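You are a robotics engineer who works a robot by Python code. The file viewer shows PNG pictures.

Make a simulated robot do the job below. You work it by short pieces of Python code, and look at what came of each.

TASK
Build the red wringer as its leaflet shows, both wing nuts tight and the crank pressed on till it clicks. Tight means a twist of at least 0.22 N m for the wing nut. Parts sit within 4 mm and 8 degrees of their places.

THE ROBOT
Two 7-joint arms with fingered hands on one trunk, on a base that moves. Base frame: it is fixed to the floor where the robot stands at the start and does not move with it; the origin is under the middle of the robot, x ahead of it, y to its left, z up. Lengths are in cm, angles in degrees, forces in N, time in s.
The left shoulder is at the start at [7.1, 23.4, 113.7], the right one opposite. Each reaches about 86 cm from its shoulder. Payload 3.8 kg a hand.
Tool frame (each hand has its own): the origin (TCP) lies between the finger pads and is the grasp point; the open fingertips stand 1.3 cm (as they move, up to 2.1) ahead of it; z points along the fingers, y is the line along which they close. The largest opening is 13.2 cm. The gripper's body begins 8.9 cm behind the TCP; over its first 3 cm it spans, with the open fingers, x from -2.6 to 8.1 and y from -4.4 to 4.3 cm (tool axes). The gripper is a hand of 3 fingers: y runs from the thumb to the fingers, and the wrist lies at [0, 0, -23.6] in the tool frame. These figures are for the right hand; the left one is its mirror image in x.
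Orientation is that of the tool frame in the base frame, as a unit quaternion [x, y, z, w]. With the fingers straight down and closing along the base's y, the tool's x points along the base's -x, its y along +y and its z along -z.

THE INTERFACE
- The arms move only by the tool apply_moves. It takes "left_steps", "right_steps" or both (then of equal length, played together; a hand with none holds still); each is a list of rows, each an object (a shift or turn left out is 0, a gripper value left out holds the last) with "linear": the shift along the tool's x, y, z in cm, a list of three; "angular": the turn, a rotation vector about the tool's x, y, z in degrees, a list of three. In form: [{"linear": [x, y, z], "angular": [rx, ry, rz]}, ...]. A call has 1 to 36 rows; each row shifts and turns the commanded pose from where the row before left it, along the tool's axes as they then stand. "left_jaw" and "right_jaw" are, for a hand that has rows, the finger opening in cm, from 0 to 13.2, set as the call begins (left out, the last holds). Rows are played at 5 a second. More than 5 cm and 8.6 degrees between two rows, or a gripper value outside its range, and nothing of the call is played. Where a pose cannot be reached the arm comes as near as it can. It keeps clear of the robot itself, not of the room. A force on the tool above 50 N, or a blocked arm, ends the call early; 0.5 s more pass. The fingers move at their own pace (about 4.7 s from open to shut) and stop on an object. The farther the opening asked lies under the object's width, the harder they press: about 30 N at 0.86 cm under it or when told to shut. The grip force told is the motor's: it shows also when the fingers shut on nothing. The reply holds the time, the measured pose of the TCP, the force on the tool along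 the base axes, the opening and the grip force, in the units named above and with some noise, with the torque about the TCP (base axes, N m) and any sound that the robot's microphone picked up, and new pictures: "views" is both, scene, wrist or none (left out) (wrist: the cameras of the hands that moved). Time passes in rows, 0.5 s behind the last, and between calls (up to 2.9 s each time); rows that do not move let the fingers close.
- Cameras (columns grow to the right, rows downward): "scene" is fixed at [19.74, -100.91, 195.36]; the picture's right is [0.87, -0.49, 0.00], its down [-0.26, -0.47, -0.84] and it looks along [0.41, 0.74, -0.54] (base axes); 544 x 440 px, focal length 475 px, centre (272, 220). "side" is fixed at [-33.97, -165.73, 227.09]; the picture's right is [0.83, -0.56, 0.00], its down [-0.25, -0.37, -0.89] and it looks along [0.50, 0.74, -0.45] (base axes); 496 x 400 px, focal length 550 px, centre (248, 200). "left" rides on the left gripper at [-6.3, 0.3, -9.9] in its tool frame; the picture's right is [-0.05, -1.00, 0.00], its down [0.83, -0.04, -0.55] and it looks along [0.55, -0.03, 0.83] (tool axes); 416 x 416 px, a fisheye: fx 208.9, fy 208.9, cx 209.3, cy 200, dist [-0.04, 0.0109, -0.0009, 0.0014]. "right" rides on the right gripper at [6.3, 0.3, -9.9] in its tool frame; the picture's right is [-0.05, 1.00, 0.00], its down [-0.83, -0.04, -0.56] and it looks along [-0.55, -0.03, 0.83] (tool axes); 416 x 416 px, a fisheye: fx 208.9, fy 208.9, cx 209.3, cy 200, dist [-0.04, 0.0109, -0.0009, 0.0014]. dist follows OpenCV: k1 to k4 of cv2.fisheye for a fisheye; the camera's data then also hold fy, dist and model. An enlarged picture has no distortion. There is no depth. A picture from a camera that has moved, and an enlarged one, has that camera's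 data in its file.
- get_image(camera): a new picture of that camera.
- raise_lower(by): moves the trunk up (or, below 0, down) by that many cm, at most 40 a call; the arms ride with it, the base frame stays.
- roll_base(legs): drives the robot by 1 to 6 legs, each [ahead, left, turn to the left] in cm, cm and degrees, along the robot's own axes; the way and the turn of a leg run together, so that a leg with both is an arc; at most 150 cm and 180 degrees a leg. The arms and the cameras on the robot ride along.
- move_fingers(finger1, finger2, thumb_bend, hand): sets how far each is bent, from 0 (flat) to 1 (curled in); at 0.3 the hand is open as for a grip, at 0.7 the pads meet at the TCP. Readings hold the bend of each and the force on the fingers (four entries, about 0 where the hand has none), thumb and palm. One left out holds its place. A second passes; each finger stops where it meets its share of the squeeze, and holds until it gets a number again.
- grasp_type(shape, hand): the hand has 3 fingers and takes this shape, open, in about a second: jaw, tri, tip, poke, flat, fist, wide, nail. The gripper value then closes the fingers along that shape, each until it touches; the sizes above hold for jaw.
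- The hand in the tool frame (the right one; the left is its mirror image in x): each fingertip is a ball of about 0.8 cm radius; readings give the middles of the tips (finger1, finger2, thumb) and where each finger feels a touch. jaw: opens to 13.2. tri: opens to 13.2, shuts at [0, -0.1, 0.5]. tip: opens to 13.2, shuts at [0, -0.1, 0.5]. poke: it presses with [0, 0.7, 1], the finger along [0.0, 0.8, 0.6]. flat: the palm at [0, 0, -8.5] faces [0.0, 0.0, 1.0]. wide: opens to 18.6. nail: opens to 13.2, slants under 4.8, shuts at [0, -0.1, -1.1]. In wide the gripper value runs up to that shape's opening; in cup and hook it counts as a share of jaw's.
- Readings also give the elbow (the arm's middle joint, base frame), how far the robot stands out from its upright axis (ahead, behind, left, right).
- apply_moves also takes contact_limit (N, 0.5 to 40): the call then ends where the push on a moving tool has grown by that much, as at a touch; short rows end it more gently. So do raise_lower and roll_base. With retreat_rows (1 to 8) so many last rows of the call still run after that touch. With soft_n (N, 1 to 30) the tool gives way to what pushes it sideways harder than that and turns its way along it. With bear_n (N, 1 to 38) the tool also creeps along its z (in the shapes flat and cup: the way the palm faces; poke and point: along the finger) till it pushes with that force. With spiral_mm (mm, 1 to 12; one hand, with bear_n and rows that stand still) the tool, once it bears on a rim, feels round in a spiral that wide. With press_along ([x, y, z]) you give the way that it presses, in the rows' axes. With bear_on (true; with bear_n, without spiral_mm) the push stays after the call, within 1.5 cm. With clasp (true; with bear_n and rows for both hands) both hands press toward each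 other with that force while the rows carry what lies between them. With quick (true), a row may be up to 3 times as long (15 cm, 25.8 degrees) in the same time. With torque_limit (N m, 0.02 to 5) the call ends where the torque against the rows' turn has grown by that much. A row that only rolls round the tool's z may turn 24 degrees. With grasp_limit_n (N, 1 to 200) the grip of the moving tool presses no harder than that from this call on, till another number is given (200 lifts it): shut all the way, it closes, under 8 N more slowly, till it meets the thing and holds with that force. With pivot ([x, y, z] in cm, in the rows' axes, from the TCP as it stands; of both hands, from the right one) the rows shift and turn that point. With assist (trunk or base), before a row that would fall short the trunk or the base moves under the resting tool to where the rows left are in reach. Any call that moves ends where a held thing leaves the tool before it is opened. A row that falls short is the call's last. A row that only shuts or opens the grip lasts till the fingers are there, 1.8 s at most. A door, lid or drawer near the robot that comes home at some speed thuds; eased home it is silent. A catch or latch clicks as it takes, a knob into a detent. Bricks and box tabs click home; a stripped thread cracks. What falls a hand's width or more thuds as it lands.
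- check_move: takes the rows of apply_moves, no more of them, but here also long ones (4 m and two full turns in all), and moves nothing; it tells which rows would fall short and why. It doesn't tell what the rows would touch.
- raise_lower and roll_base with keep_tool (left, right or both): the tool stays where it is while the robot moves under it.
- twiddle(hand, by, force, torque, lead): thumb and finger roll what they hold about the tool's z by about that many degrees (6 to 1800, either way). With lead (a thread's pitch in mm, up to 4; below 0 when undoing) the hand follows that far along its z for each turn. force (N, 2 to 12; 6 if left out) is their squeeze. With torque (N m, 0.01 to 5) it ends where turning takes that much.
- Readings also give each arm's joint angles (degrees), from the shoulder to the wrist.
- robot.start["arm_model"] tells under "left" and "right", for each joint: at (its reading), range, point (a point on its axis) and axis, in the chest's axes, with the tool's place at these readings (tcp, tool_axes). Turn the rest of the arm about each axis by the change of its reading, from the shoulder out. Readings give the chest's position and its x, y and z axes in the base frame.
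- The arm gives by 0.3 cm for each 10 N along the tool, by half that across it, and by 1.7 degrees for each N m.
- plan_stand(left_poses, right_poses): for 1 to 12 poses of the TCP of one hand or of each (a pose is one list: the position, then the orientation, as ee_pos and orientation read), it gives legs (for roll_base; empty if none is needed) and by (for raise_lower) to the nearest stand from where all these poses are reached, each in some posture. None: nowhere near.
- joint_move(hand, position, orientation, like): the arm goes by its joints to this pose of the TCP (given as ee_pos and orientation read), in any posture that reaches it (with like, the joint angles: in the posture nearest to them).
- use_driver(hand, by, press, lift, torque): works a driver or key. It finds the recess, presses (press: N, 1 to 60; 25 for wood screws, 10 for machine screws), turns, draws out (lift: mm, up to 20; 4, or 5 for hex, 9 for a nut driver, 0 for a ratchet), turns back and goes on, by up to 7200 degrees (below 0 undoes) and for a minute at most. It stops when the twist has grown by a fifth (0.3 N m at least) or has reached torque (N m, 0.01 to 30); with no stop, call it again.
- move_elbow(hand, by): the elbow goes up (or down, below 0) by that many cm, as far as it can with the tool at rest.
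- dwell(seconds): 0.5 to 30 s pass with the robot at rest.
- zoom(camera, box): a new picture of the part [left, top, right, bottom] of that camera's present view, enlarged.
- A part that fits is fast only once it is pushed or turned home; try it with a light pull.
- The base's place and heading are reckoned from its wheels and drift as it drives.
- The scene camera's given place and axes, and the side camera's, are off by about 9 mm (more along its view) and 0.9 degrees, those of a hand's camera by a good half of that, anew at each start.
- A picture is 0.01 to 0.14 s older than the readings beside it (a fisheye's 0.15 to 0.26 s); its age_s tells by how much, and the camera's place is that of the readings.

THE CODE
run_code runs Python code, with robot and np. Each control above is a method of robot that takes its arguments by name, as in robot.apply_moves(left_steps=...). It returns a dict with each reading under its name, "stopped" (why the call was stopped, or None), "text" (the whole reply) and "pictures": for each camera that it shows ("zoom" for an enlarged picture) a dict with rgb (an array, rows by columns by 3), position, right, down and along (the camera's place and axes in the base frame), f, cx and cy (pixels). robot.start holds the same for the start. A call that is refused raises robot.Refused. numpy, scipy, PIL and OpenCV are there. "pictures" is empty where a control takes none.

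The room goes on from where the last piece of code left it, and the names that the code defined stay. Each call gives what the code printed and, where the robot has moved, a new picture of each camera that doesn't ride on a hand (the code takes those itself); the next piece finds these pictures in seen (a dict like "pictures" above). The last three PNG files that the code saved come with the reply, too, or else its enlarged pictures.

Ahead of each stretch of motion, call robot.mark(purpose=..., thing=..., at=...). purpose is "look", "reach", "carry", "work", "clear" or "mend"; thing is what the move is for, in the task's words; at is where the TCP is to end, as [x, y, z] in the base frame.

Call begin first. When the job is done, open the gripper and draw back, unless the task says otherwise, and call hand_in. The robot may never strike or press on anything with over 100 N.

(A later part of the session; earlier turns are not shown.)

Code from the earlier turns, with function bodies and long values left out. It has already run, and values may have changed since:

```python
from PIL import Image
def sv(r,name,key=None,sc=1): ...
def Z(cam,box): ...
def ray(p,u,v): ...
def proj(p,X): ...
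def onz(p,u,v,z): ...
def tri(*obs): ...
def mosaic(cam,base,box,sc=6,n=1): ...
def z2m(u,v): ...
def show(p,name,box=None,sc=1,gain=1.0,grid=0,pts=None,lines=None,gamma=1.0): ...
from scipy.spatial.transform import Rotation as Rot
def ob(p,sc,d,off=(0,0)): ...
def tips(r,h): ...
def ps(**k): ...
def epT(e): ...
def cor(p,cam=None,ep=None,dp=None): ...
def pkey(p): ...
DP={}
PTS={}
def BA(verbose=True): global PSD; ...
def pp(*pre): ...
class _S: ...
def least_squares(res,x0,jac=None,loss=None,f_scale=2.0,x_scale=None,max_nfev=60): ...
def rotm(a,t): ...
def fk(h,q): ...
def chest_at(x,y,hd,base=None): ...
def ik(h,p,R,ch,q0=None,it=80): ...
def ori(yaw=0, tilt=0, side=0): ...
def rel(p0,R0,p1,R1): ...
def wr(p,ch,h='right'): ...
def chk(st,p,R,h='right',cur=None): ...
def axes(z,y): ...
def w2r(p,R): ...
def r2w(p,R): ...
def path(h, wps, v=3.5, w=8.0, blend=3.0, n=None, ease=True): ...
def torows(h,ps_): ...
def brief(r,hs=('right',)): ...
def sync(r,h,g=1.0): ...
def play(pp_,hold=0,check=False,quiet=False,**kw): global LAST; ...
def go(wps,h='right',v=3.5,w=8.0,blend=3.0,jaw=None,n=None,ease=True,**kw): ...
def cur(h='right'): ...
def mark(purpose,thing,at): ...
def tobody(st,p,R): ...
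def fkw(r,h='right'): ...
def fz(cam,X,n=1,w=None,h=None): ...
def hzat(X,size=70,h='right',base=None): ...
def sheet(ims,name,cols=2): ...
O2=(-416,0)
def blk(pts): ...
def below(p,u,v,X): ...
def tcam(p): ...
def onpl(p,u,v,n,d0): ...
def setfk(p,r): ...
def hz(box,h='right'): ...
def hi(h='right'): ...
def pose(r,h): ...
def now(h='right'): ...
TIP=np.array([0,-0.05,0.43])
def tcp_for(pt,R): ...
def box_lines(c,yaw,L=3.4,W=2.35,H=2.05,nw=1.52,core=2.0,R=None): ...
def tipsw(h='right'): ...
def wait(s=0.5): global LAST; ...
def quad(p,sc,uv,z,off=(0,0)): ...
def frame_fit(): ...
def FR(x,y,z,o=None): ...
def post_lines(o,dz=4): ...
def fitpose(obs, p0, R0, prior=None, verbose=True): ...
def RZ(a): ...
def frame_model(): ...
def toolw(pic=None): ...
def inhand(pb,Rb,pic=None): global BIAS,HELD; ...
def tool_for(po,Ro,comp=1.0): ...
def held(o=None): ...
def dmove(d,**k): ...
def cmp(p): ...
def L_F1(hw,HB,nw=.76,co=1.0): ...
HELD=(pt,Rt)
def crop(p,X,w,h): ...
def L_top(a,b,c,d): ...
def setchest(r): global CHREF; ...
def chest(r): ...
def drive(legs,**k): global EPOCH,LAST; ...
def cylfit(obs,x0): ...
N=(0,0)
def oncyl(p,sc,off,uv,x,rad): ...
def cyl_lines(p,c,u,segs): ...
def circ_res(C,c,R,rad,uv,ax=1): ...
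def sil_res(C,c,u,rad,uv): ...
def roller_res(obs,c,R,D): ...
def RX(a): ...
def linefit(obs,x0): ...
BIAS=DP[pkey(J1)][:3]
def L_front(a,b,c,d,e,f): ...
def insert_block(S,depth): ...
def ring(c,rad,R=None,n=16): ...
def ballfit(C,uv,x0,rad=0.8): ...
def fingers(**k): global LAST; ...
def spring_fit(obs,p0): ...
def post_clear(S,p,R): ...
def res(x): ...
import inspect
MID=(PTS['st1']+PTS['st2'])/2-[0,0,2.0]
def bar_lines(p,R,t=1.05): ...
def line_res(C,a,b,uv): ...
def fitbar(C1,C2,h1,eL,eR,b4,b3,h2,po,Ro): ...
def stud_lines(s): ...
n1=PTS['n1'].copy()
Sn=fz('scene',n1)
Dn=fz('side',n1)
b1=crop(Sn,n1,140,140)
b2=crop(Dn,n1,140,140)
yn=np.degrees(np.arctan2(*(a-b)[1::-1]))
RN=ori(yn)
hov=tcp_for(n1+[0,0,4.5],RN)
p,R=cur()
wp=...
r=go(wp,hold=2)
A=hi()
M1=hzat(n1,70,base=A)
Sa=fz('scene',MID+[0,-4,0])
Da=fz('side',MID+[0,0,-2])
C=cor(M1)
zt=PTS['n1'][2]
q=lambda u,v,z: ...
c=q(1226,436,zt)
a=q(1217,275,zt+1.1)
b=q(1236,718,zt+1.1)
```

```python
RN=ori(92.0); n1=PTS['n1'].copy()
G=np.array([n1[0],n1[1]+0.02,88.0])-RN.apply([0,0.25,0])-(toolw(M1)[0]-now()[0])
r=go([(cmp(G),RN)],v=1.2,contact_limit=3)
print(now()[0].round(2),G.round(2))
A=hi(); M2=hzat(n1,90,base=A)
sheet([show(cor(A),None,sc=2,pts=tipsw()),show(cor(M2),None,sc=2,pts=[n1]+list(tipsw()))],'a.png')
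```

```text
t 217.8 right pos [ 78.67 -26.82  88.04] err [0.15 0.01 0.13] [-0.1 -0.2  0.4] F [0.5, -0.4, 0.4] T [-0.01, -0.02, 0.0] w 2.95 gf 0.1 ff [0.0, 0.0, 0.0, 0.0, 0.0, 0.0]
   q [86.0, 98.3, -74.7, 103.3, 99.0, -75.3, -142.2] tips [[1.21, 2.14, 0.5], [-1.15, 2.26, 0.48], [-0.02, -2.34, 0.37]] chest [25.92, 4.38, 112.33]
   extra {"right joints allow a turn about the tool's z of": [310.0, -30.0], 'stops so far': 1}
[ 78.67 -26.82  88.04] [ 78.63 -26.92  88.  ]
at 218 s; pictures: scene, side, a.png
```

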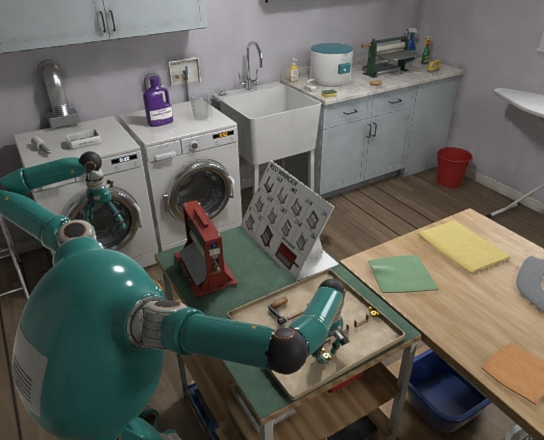

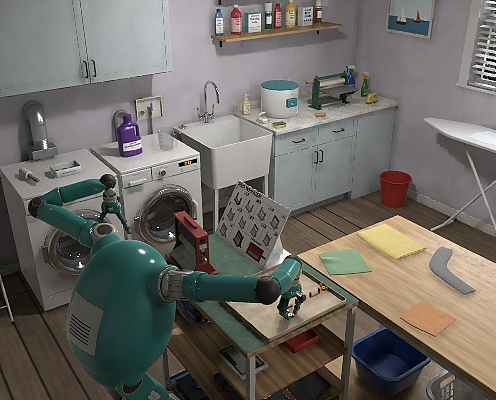

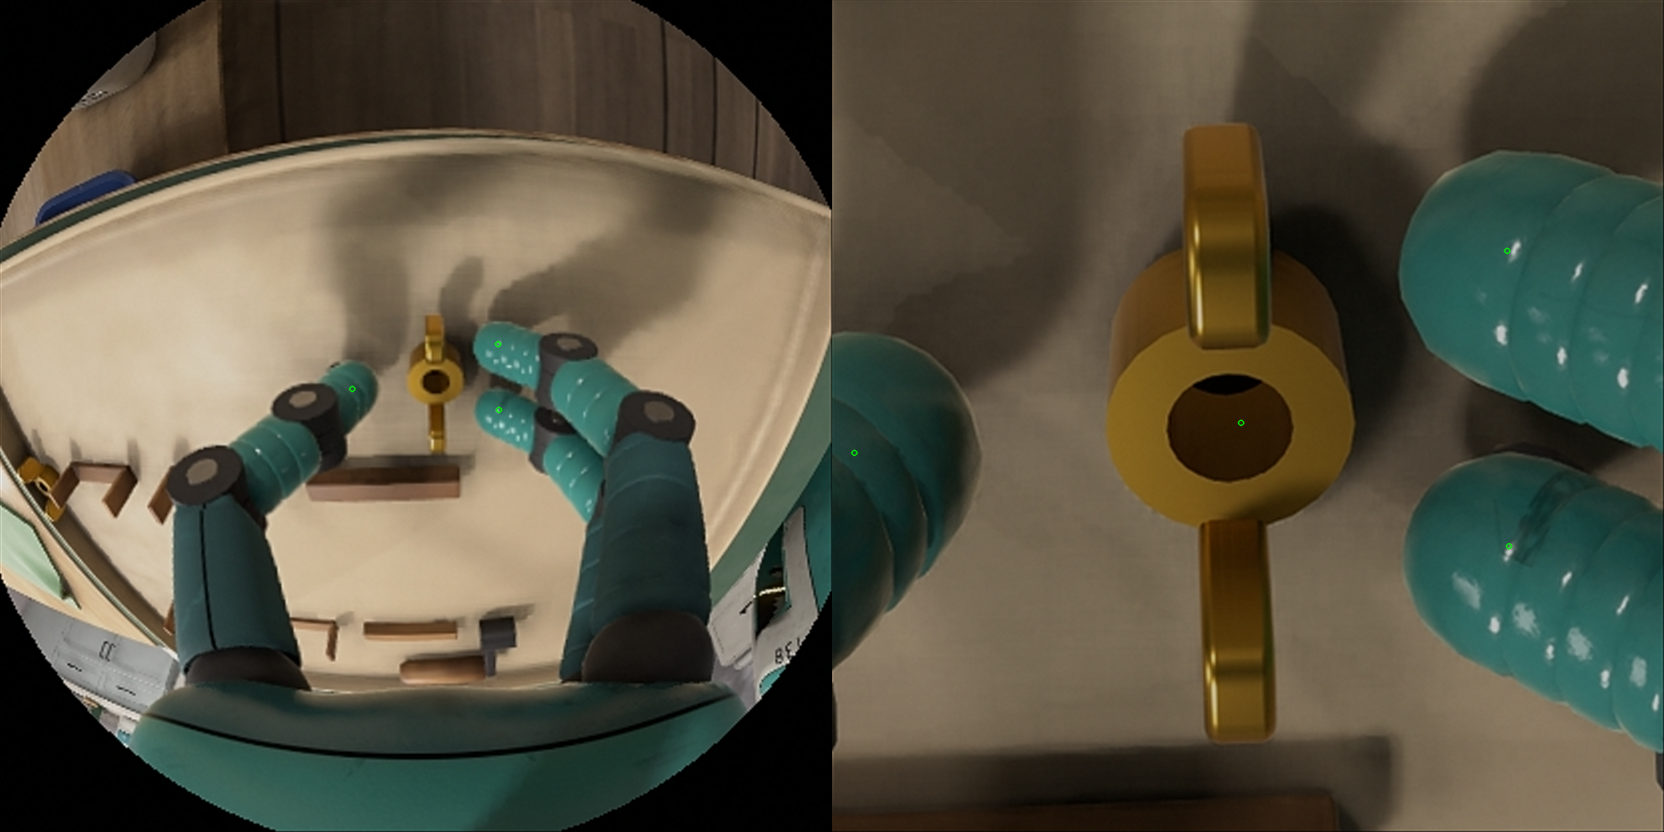

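```python
ob(M2,2,{'n1':(1231,427)},O2)
r=go([],jaw=0.6,hold=3,grasp_limit_n=14)
A=hi(); M3=hzat(n1,90,base=A)
sheet([show(cor(A),None,sc=2,pts=tipsw()),show(cor(M3),None,sc=2,pts=[n1]+list(tipsw()))],'a.png')
```

```text
t 219.2 right pos [ 78.67 -26.82  88.04] err [0.15 0.01 0.13] [-0.1 -0.2  0.4] F [-0.3, 0.5, -0.4] T [-0.01, 0.05, 0.01] w 1.02 gf 10.0 ff [4.5, 3.5, 0.0, 0.0, 7.3, 0.0]
   q [86.0, 98.3, -74.7, 103.3, 99.0, -75.3, -142.2] tips [[1.24, 1.18, 0.55], [-1.2, 1.24, 0.41], [0.01, -1.15, 0.31]] chest [25.92, 4.38, 112.33]
   extra {'left_mean force': [0.25, 0.25, -0.07], 'right_mean force': [0.09, 0.12, 0.27], 'right_touch': [[0.84, 0.87, 0.5], [-0.85, 0.7, 0.37], [0.09, -0.46, 0.38]], "right joints allow a turn about the tool's z of": [310.0, -30.0], 'stops so far': 1}
at 219 s; pictures: scene, side, a.png
```

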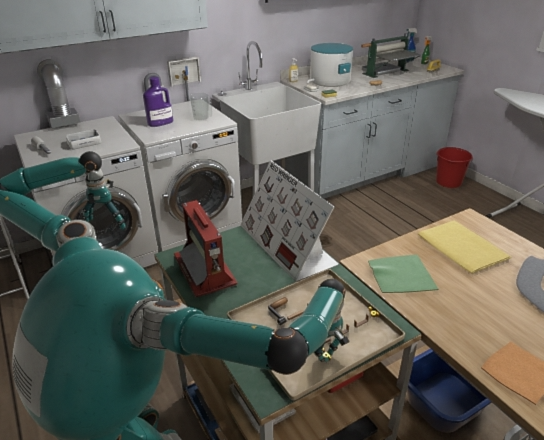

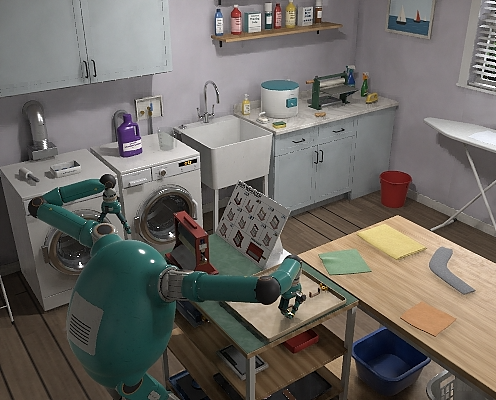

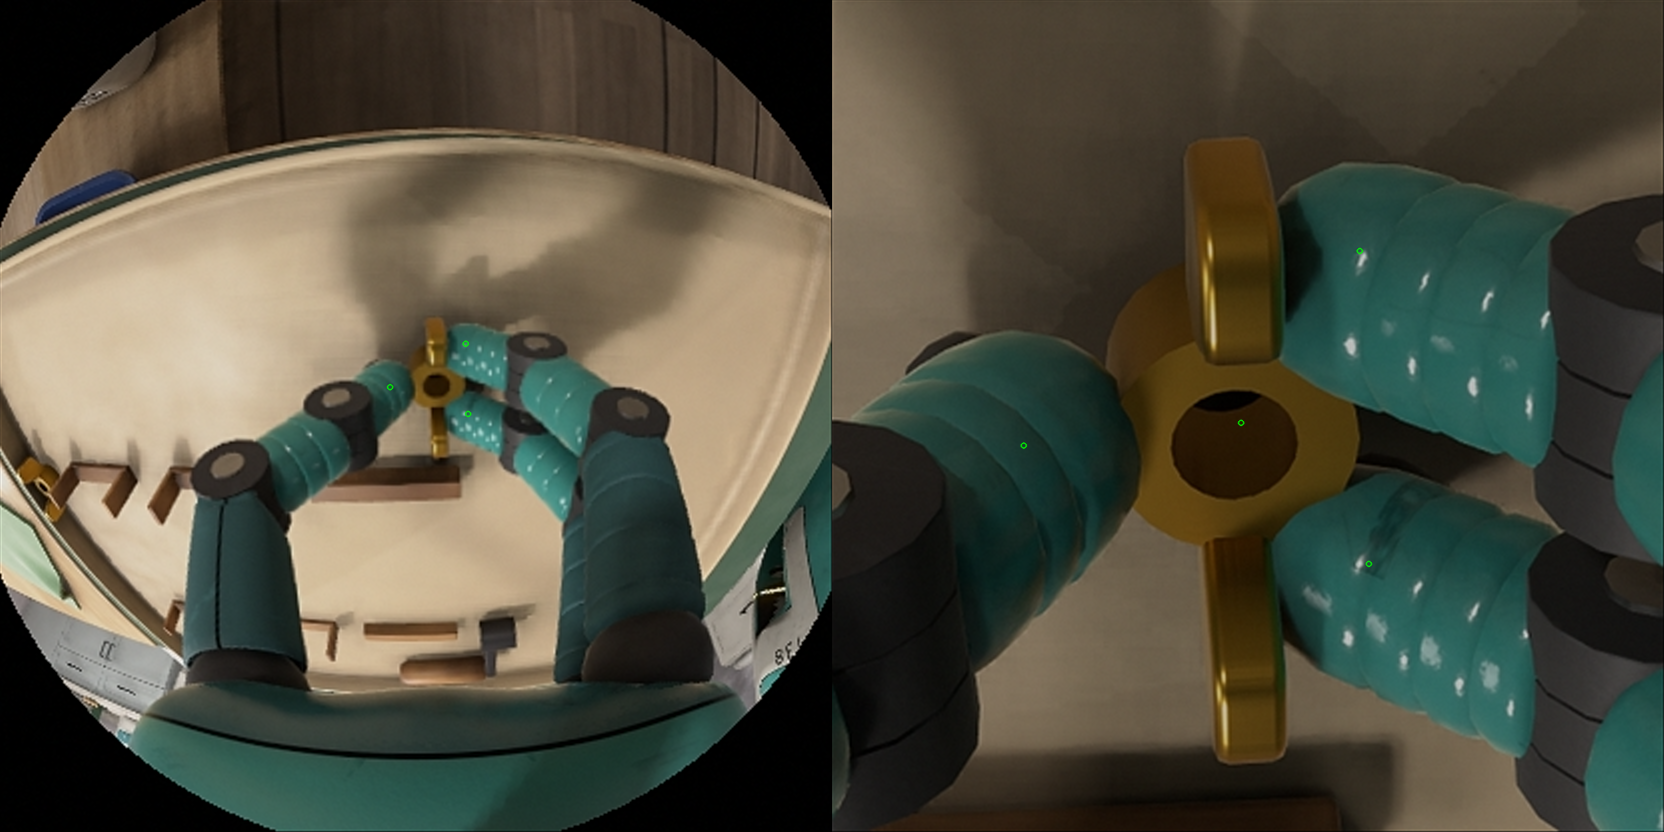

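```python
BA(False)
S2=PTS['st2'].copy()
RS=ori(145)
hov=S2+[0,0,5.5]+RS.apply([0,1.0,0])
p,R=cur()
wp=[(p+[0,0,7],R),(np.array([70.5,1.0,115.5]),ori(128)),(hov,RS)]
go(wp,check=True)
mark('carry','wing nut',S2+[0,0,1.0])
r=go(wp,hold=2,jaw=0,grasp_limit_n=16)
A=hi(); M4=hzat((S2+now()[0])/2,120,base=A)
Sa=fz('scene',S2); Da=fz('side',S2)
sheet([show(cor(A),None,sc=2,pts=[PTS[k] for k in ('st1','st2','tc1','tc2','pl1','pl4','hub','n2')]),show(cor(M4),None,sc=2,pts=[S2])],'a.png')
sheet([show(cor(Sa),None,sc=1.8,gain=1.3,pts=[PTS['st1'],PTS['st2']]),show(cor(Da),None,sc=1.8,gain=1.3,pts=[PTS['st1'],PTS['st2']])],'b.png')
```

```text
{'right_steps': 19} every row is in reach
right fingertips at the last pose, as now bent (base frame): [[65.2, 14.8, 113.7], [63.2, 16.2, 113.8], [65.6, 17.4, 113.9]]
t 223.5 right pos [ 64.98  17.04 114.32] err [-0.04  0.04  0.03] [ 0.1 -0.5  0.2] F [0.5, -0.3, -0.9] T [0.01, -0.01, 0.0] w 0.86 gf 11.6 ff [5.8, 4.1, 0.1, 0.1, 9.1, 0.0]
   q [136.4, 39.8, -72.2, 84.4, 117.4, -102.5, -141.2] tips [[1.24, 1.18, 0.55], [-1.16, 1.26, 0.46], [0.0, -1.23, 0.4]] chest [25.93, 4.38, 112.31]
   extra {'left_mean force': [0.22, -0.08, 0.09], 'right_mean force': [-0.49, 0.53, -0.63], 'right_touch': [[0.89, 0.8, 0.48], [-0.76, 0.68, 0.39], [0.12, -0.63, 0.39]], "right joints allow a turn about the tool's z of": [340.0, -30.0], 'stops so far': 1}
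at 224 s; pictures: scene, side, a.png, b.png
```

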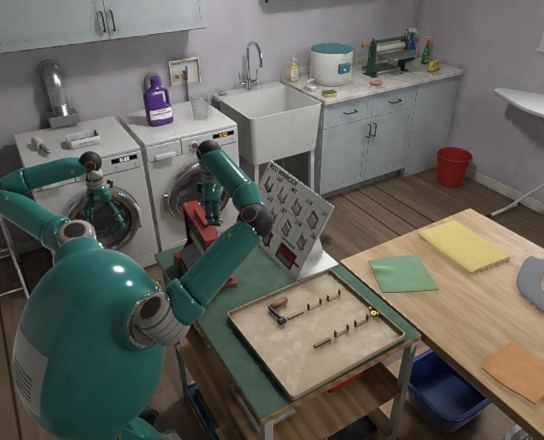

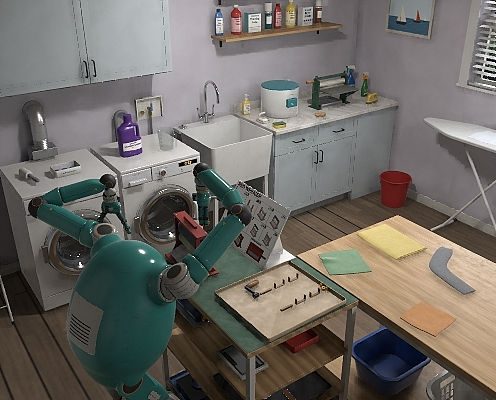

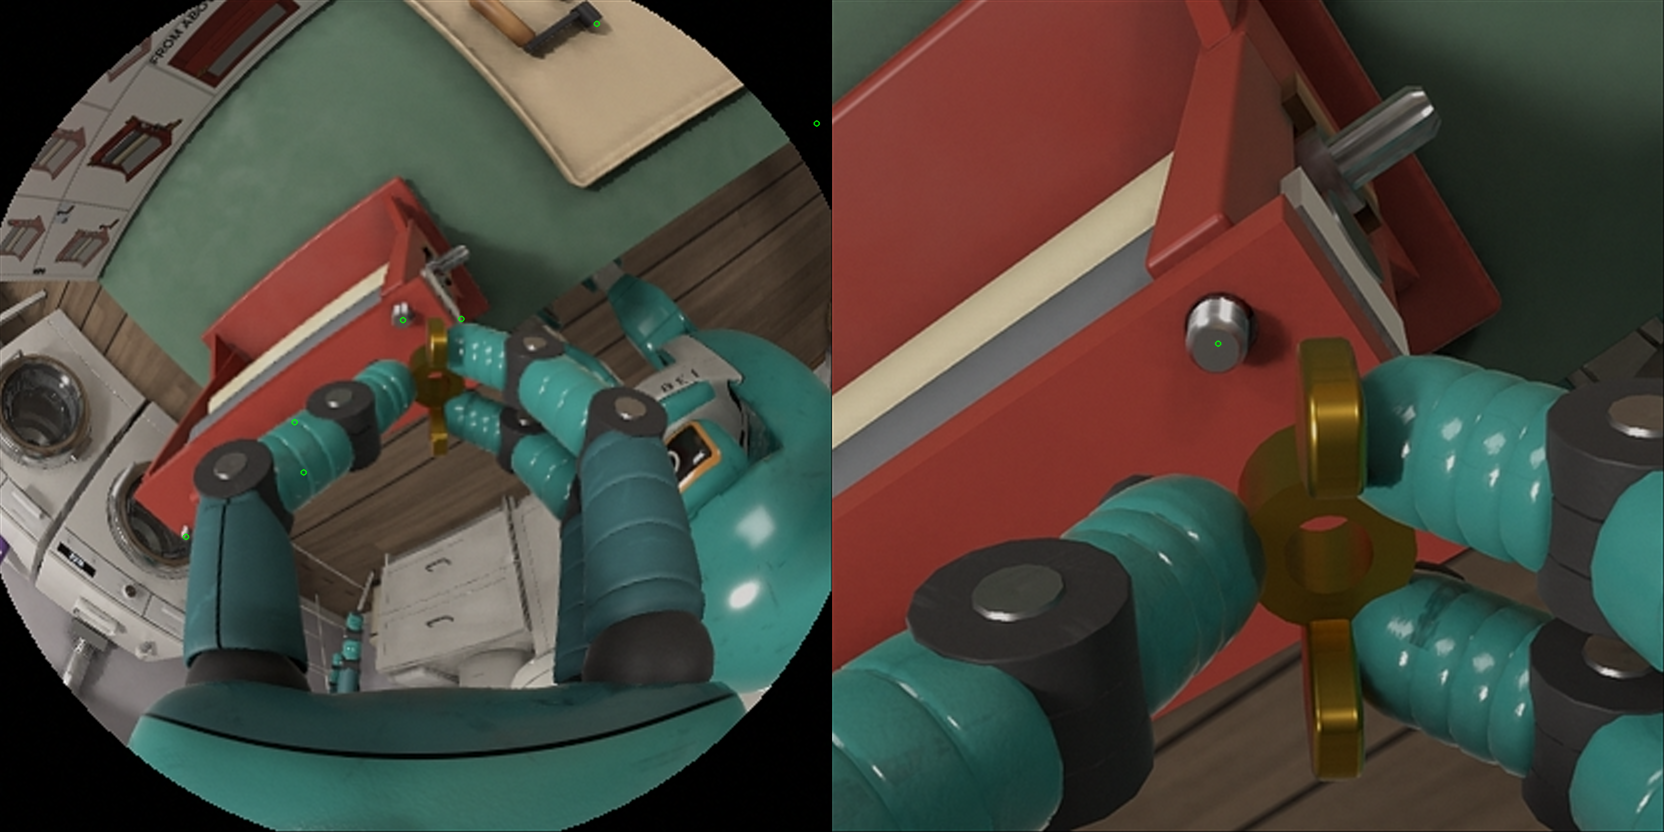

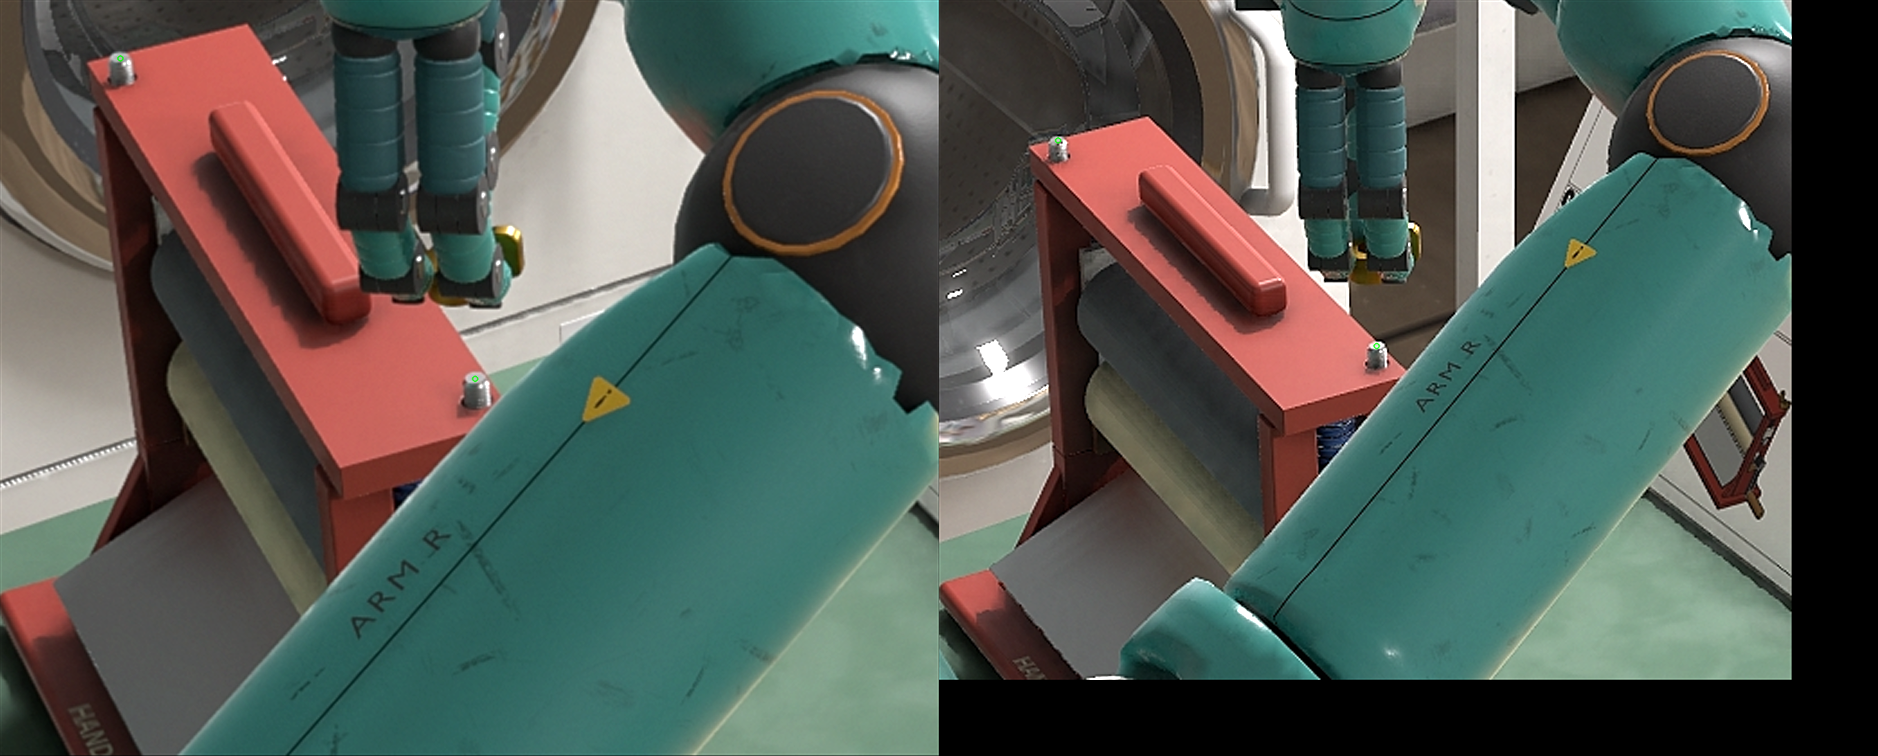

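```python
ob(M4,2,{'st2':(1220,347)},O2); BA(False); print(DP[pkey(M4)].round(2),PTS['st2'].round(2))
p2,R2=toolw(M2); print('nut in tool at M2',R2.inv().apply(PTS['n1']-p2).round(2),np.degrees((R2.inv()*ori(91.7)).as_rotvec()).round(1))
p,R=toolw(M4); M5=hzat(p+R.apply(R2.inv().apply(PTS['n1']-p2)),90,base=A)
def nut_lines(c,R):
    # c: bore top centre; R: like a tool frame (z down the bore, x along the wings)
    L=ring(c,0.852,R,32)[::2]+ring(c,0.435,R,32)[::2]+ring(c+R.apply([0,0,1.08]),0.435,R,32)[::2]+ring(c+R.apply([0,0,1.08]),0.852,R,32)[::2]
    for s in(1,-1):
        for x,z in((1.25,-1.1),(1.85,-1.1),(2.05,0.2)): L.append((c+R.apply([s*x,-.255,z]),c+R.apply([s*x,.255,z])))
    return L
c0=R2.inv().apply(PTS['n1']-p2); Q0=R2.inv()*ori(91.7)
sheet([show(cor(M2),None,sc=2,lines=nut_lines(PTS['n1'],ori(91.7))),show(cor(M5),None,sc=2,gain=1.7,lines=nut_lines(p+R.apply(c0+[-.04,.02,-.15]),R*Q0))],'a.png')
```

```text
[ 0.02 -0.   -0.01 -0.   -0.02 -0.  ] [ 65.59  17.82 108.79]
nut in tool at M2 [35.88 28.65 26.67] [-0.5 -0.2 53.5]
at 224 s; pictures: a.png
```

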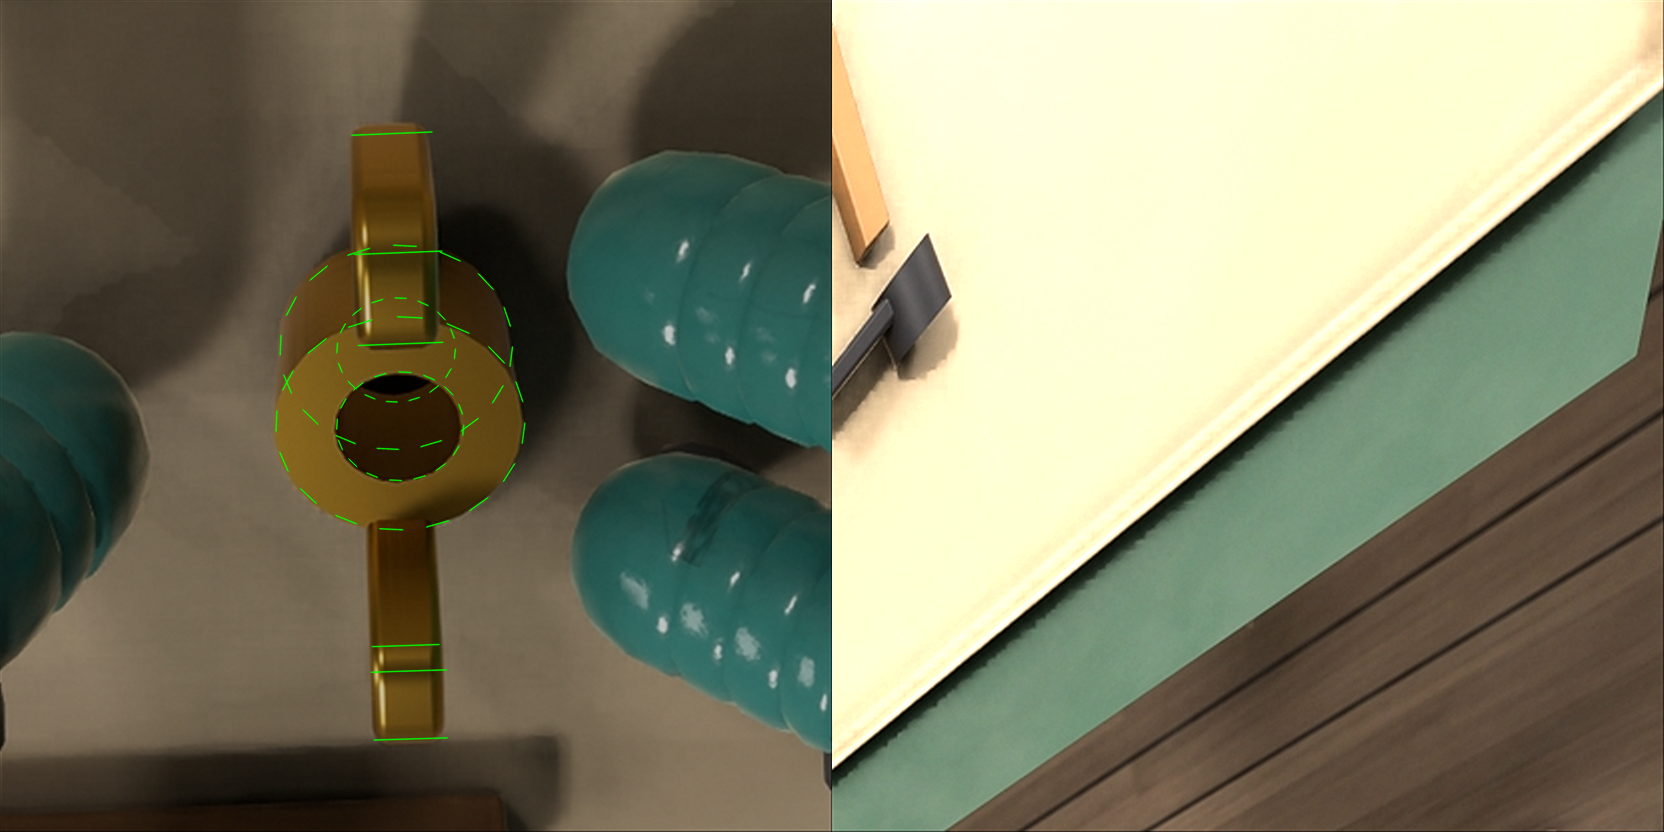

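```python
def camR(C): return Rot.from_matrix(np.array([C['right'],C['down'],C['along']]).T)
def toolat(pic):
    a,b=cor(pic),tcam(pic); R=camR(a)*camR(b).inv(); return np.array(a['position'])-R.apply(b['position']),R
p2,R2=toolat(M2); c0=R2.inv().apply(PTS['n1']-p2); Q0=R2.inv()*ori(91.7); print(c0.round(2),np.degrees(Q0.as_rotvec()).round(1))
def nut_lines(c,R):
    L=ring(c,0.85,R,32)[::2]+ring(c,0.43,R,32)[::2]+ring(c+R.apply([0,0,1.2]),0.43,R,32)[::2]+ring(c+R.apply([0,0,1.2]),0.85,R,32)[::2]
    for s in(1,-1):
        for x,z in((1.22,-1.1),(1.87,-1.1),(2.12,0.2)): L.append((c+R.apply([s*x,-.245,z]),c+R.apply([s*x,.245,z])))
    return L
p,R=toolw(M4); M5=hzat(p+R.apply(c0),90,base=A)
sheet([show(tcam(M5),None,sc=2,gain=2),show(tcam(M5),None,sc=2,gain=2,lines=nut_lines(c0+[-.04,.02,-.15],Q0))],'a.png')
```

```text
[0.08 0.3  0.31] [-0.2 -0.1  0.7]
at 224 s; pictures: a.png
```

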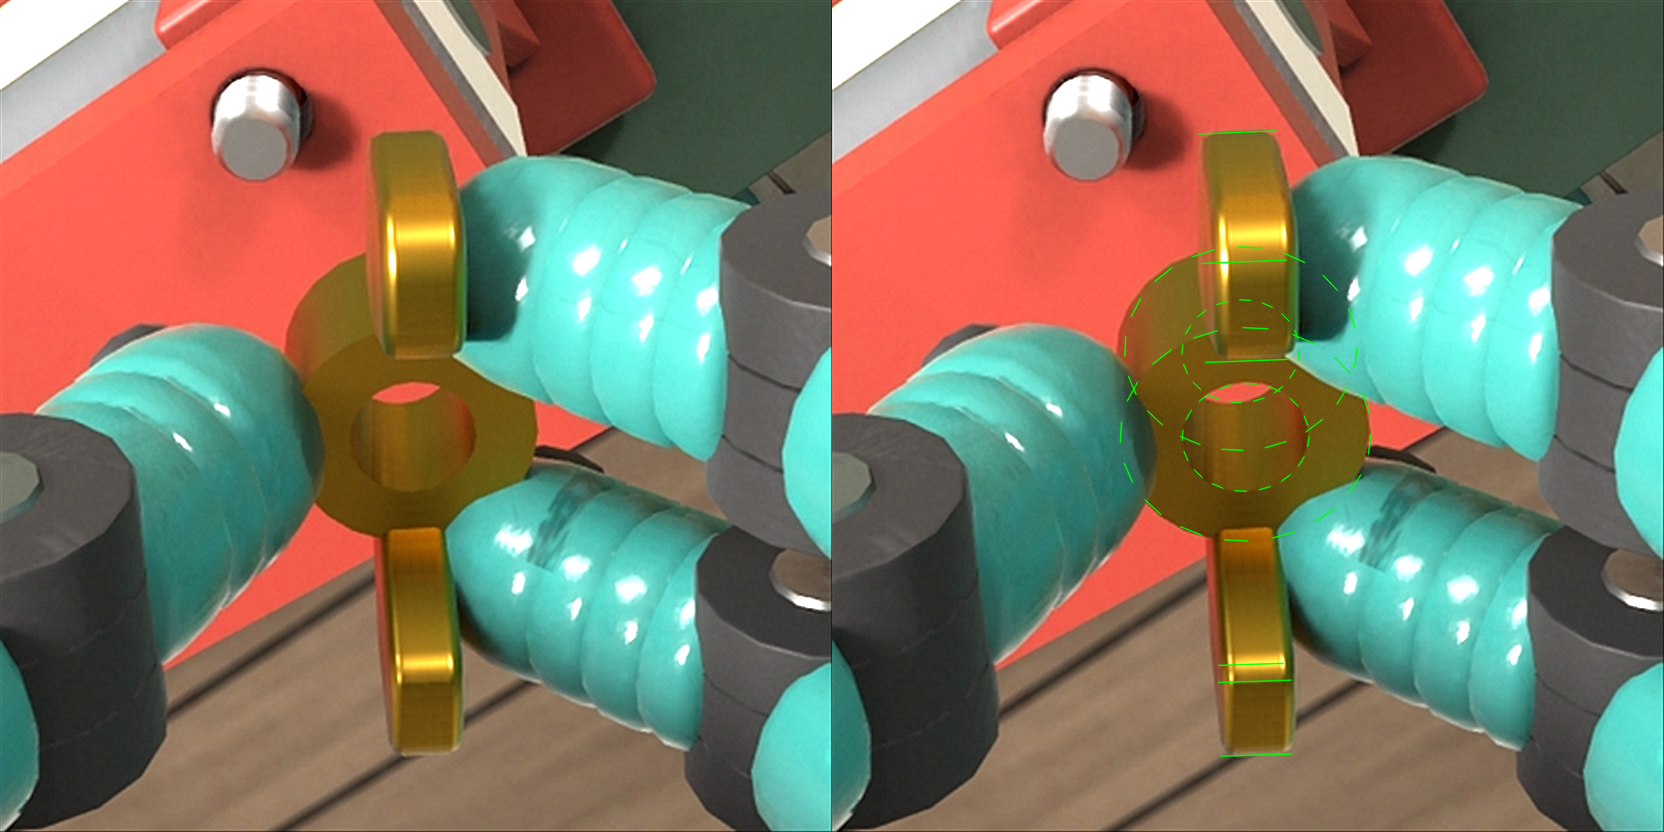

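```python
NM=[(0,0,0),(2.12,0,0.2),(1.22,0,-1.1),(-1.88,0,-1.1),(-0.43,0,1.2)]
print((proj(tcam(M2),c0+Q0.apply(NM))*2).round(0).tolist())
def fitnut(pic,uv,c=None,Q=None,off=N):
    c,Q=fitpose([(tcam(pic),2,off,[(m,)+u for m,u in zip(NM,uv) if u])],np.array([0.03,0.32,0.17]) if c is None else c,Rot.identity() if Q is None else Q,prior=[.06,.2,.2,5,2,5])
    print(c.round(2),np.degrees(Q.as_rotvec()).round(1)); return c,Q
cn,Qn=fitnut(M5,[(412.5,436.5),(406,132),(424,358),(429,754),(402,403)])
p,R=toolw(M4)
inhand(p+R.apply(cn+Qn.apply([0,0,1.2])),R*Qn,M4)   # held origin = centre of the nut's underside
S2=PTS['st2'].copy()
t1=tool_for(S2+[0,0,1.8],ori(148)); t2=tool_for(S2+[0,0,0.3],ori(150))
r=go([t1,t2],v=1.2,blend=0.8,hold=2,contact_limit=3)
po,Ro=held(); print((po-S2).round(2),np.degrees((Ro*ori(150).inv()).as_rotvec()).round(1))
A=hi(); M6=hzat(po+[0,0,1],90,base=A); Sa=fz('scene',S2); Da=fz('side',S2)
L=nut_lines(po-Ro.apply([0,0,1.2]),Ro)+ring(S2,0.29)+ring(S2-[0,0,0.8],0.4)
sheet([show(cor(M6),None,sc=2,gain=1.7),show(cor(M6),None,sc=2,gain=1.7,lines=L)],'a.png')
b1=crop(Sa,S2,100,100); b2=crop(Da,S2,100,100)
sheet([show(cor(Sa),None,box=b1,sc=7,gain=1.3),show(cor(Da),None,box=b2,sc=7,gain=1.3)],'b.png')
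```

```text
[[400.0, 427.0], [391.0, 123.0], [400.0, 348.0], [410.0, 742.0], [397.0, 393.0]]
fit rms 0.11 max 0.2 sd [0.03 0.01 0.05 0.53 0.48 0.32]
[0.03 0.32 0.2 ] [ 2.4 -0.4  1.2]
held [0.02 0.27 1.4 ] bias [ 0.03 -0.   -0.01]
t 225.7 right pos [ 65.71  17.98 110.44] err [-0.03 -0.09 -0.02] [-0.2 -0.3 -0. ] F [-0.4, -0.1, -0.7] T [0.0, -0.03, 0.03] w 0.85 gf 11.0 ff [5.6, 4.4, 0.0, 0.0, 9.3, 0.0]
   q [132.4, 36.5, -73.0, 82.8, 114.8, -102.3, -147.3] tips [[1.24, 1.18, 0.55], [-1.22, 1.09, 0.48], [0.0, -1.23, 0.4]] chest [25.93, 4.39, 112.31]
   extra {'left_mean force': [0.15, 0.25, -0.4], 'right_mean force': [0.11, -0.07, -0.61], 'right_touch': [[0.78, 0.76, 0.49], [-0.78, 0.72, 0.44], [0.17, -0.68, 0.4]], "right joints allow a turn about the tool's z of": [350.0, -30.0], 'stops so far': 1}
[ 0.01 -0.14  0.25] [-0.2  0.2 -0.3]
box [213, 160, 313, 260]
box [192, 141, 292, 241]
at 226 s; pictures: scene, side, a.png, b.png
```

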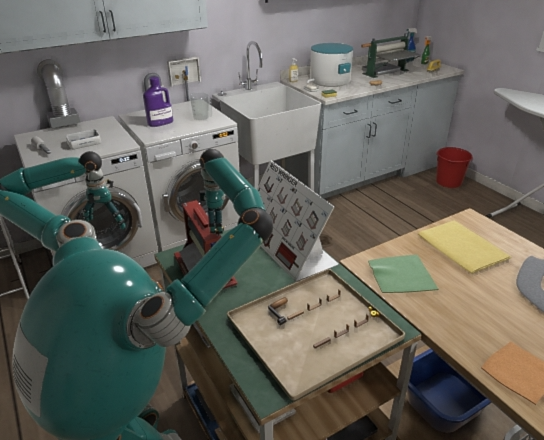

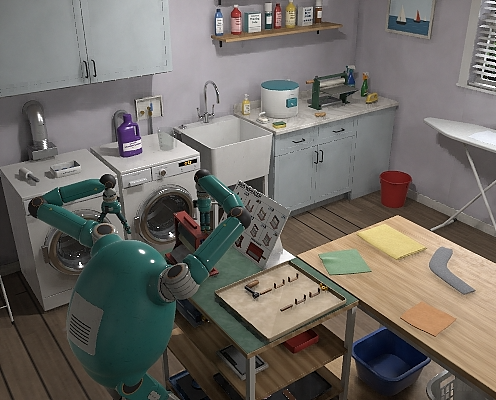

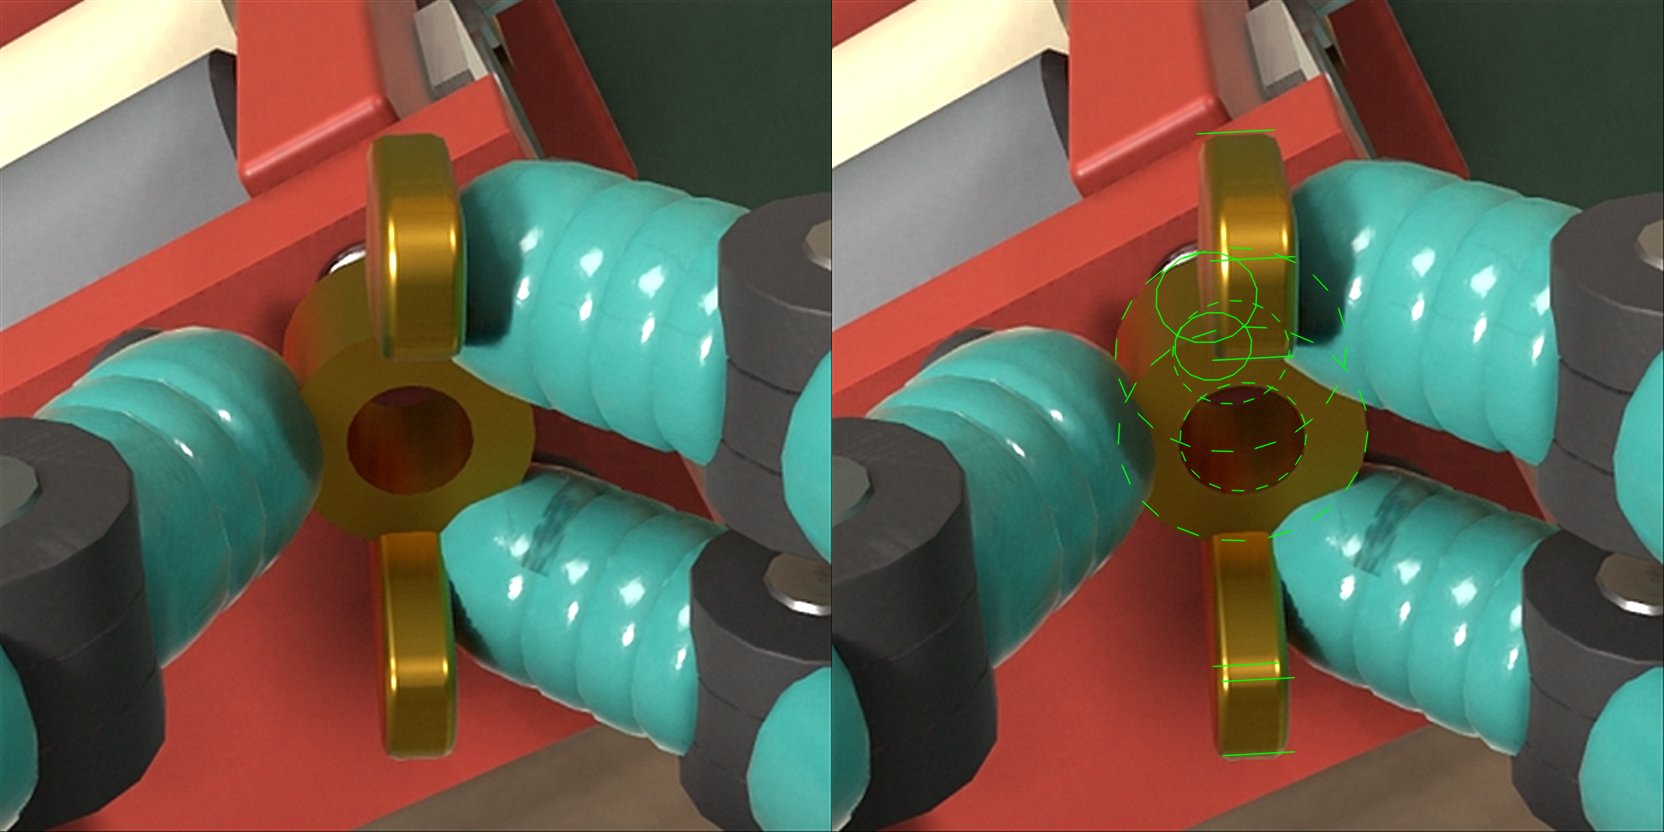

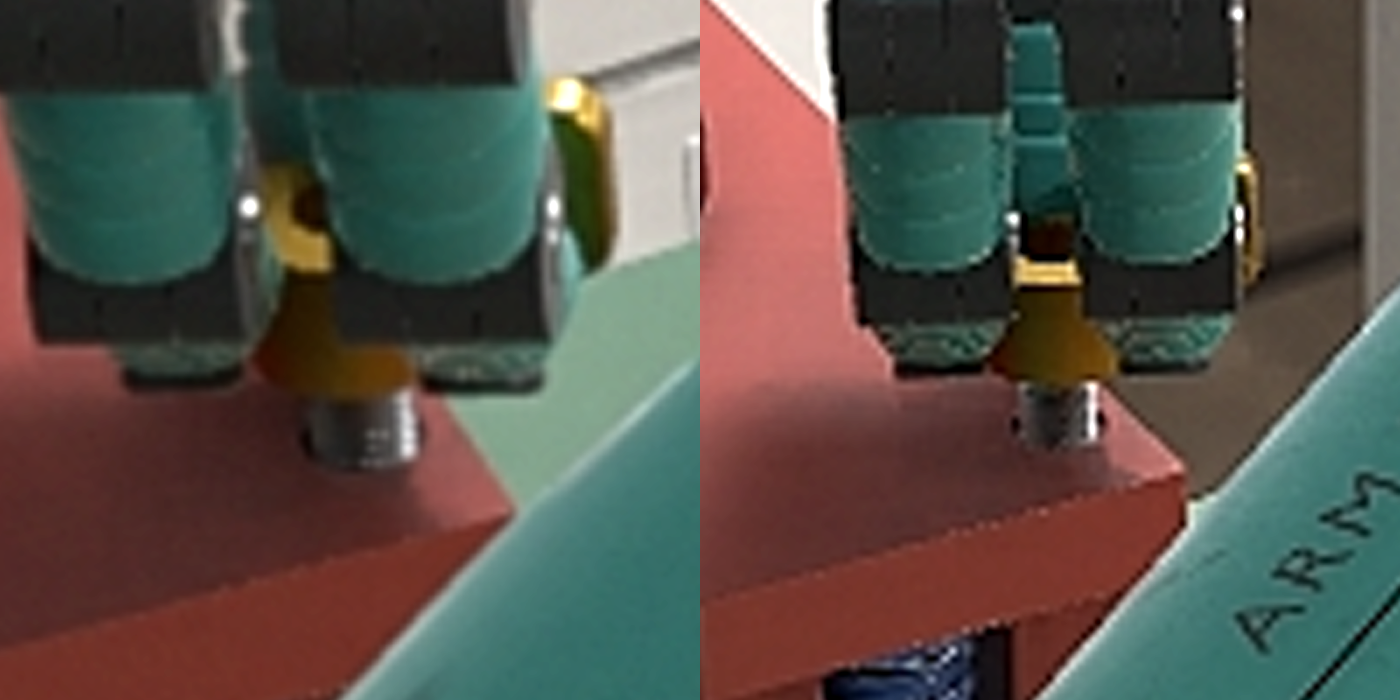

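```python
HELD=(HELD[0]+[-0.03,-0.015,0],HELD[1]); BIAS=BIAS-0.07*np.array([0.87,-0.5,0])
po,Ro=held(); print((po-S2).round(2))
r=go([tool_for(S2+[0,0,0.2],ori(150)),tool_for(S2+[0,0,-0.6],ori(150))],v=0.12,blend=0.02,contact_limit=2.5)
po,Ro=held(); print((po-S2).round(2),np.degrees((Ro*ori(150).inv()).as_rotvec()).round(1))
def nutlook(S,name='a.png'):
    global A,M6,Sa,Da,b1,b2
    po,Ro=held()
    A=hi(); M6=hzat(S+[0,0,1],90,base=A); Sa=fz('scene',S); Da=fz('side',S)
    L=nut_lines(po-Ro.apply([0,0,1.2]),Ro)+ring(S,0.29)+ring(S-[0,0,0.8],0.4)
    import io,contextlib
    with contextlib.redirect_stdout(io.StringIO()): b1=crop(Sa,S+[0,0,.5],104,80); b2=crop(Da,S+[0,0,.5],104,80)
    o=np.vstack([np.hstack([show(cor(M6),None,sc=2,gain=1.7),show(cor(M6),None,sc=2,gain=1.7,lines=L)]),np.hstack([show(cor(Sa),None,box=b1,sc=8,gain=1.3),show(cor(Da),None,box=b2,sc=8,gain=1.3)])])
    Image.fromarray(o).save(name)
nutlook(S2)
```

```text
[-0.07 -0.08  0.25]
t 227.7 right pos [ 65.71  18.16 110.01] err [-0.09  0.01  0.4 ] [-0.2 -0.1  0.2] F [1.1, -0.3, 0.4] T [0.04, 0.01, 0.02] w 0.94 gf 13.2 ff [6.9, 5.2, 0.0, 0.0, 10.8, 0.0]
   q [131.9, 36.3, -72.9, 83.1, 114.3, -101.9, -147.6] tips [[1.24, 1.18, 0.55], [-1.23, 1.09, 0.42], [0.01, -1.19, 0.32]] chest [25.93, 4.38, 112.31]
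STOPPED: stopped in row 7 (right hand): the force on the tool changed by as much as was asked; the commanded pose now lies on the row's line, as far along as the tool got
   extra {'right_touch': [[0.78, 0.79, 0.49], [-0.98, 0.63, 0.41], [0.15, -0.52, 0.42]], "right joints allow a turn about the tool's z of": [350.0, -30.0], 'stops so far': 1, 'stopped in row 7 (right hand)': "the force on the tool changed by as much as was asked; the commanded pose now lies on the row's line, as far along as the tool got"}
[-0.07  0.1  -0.18] [-0.1  0.2  0.3]
at 228 s; pictures: scene, side, a.png
```

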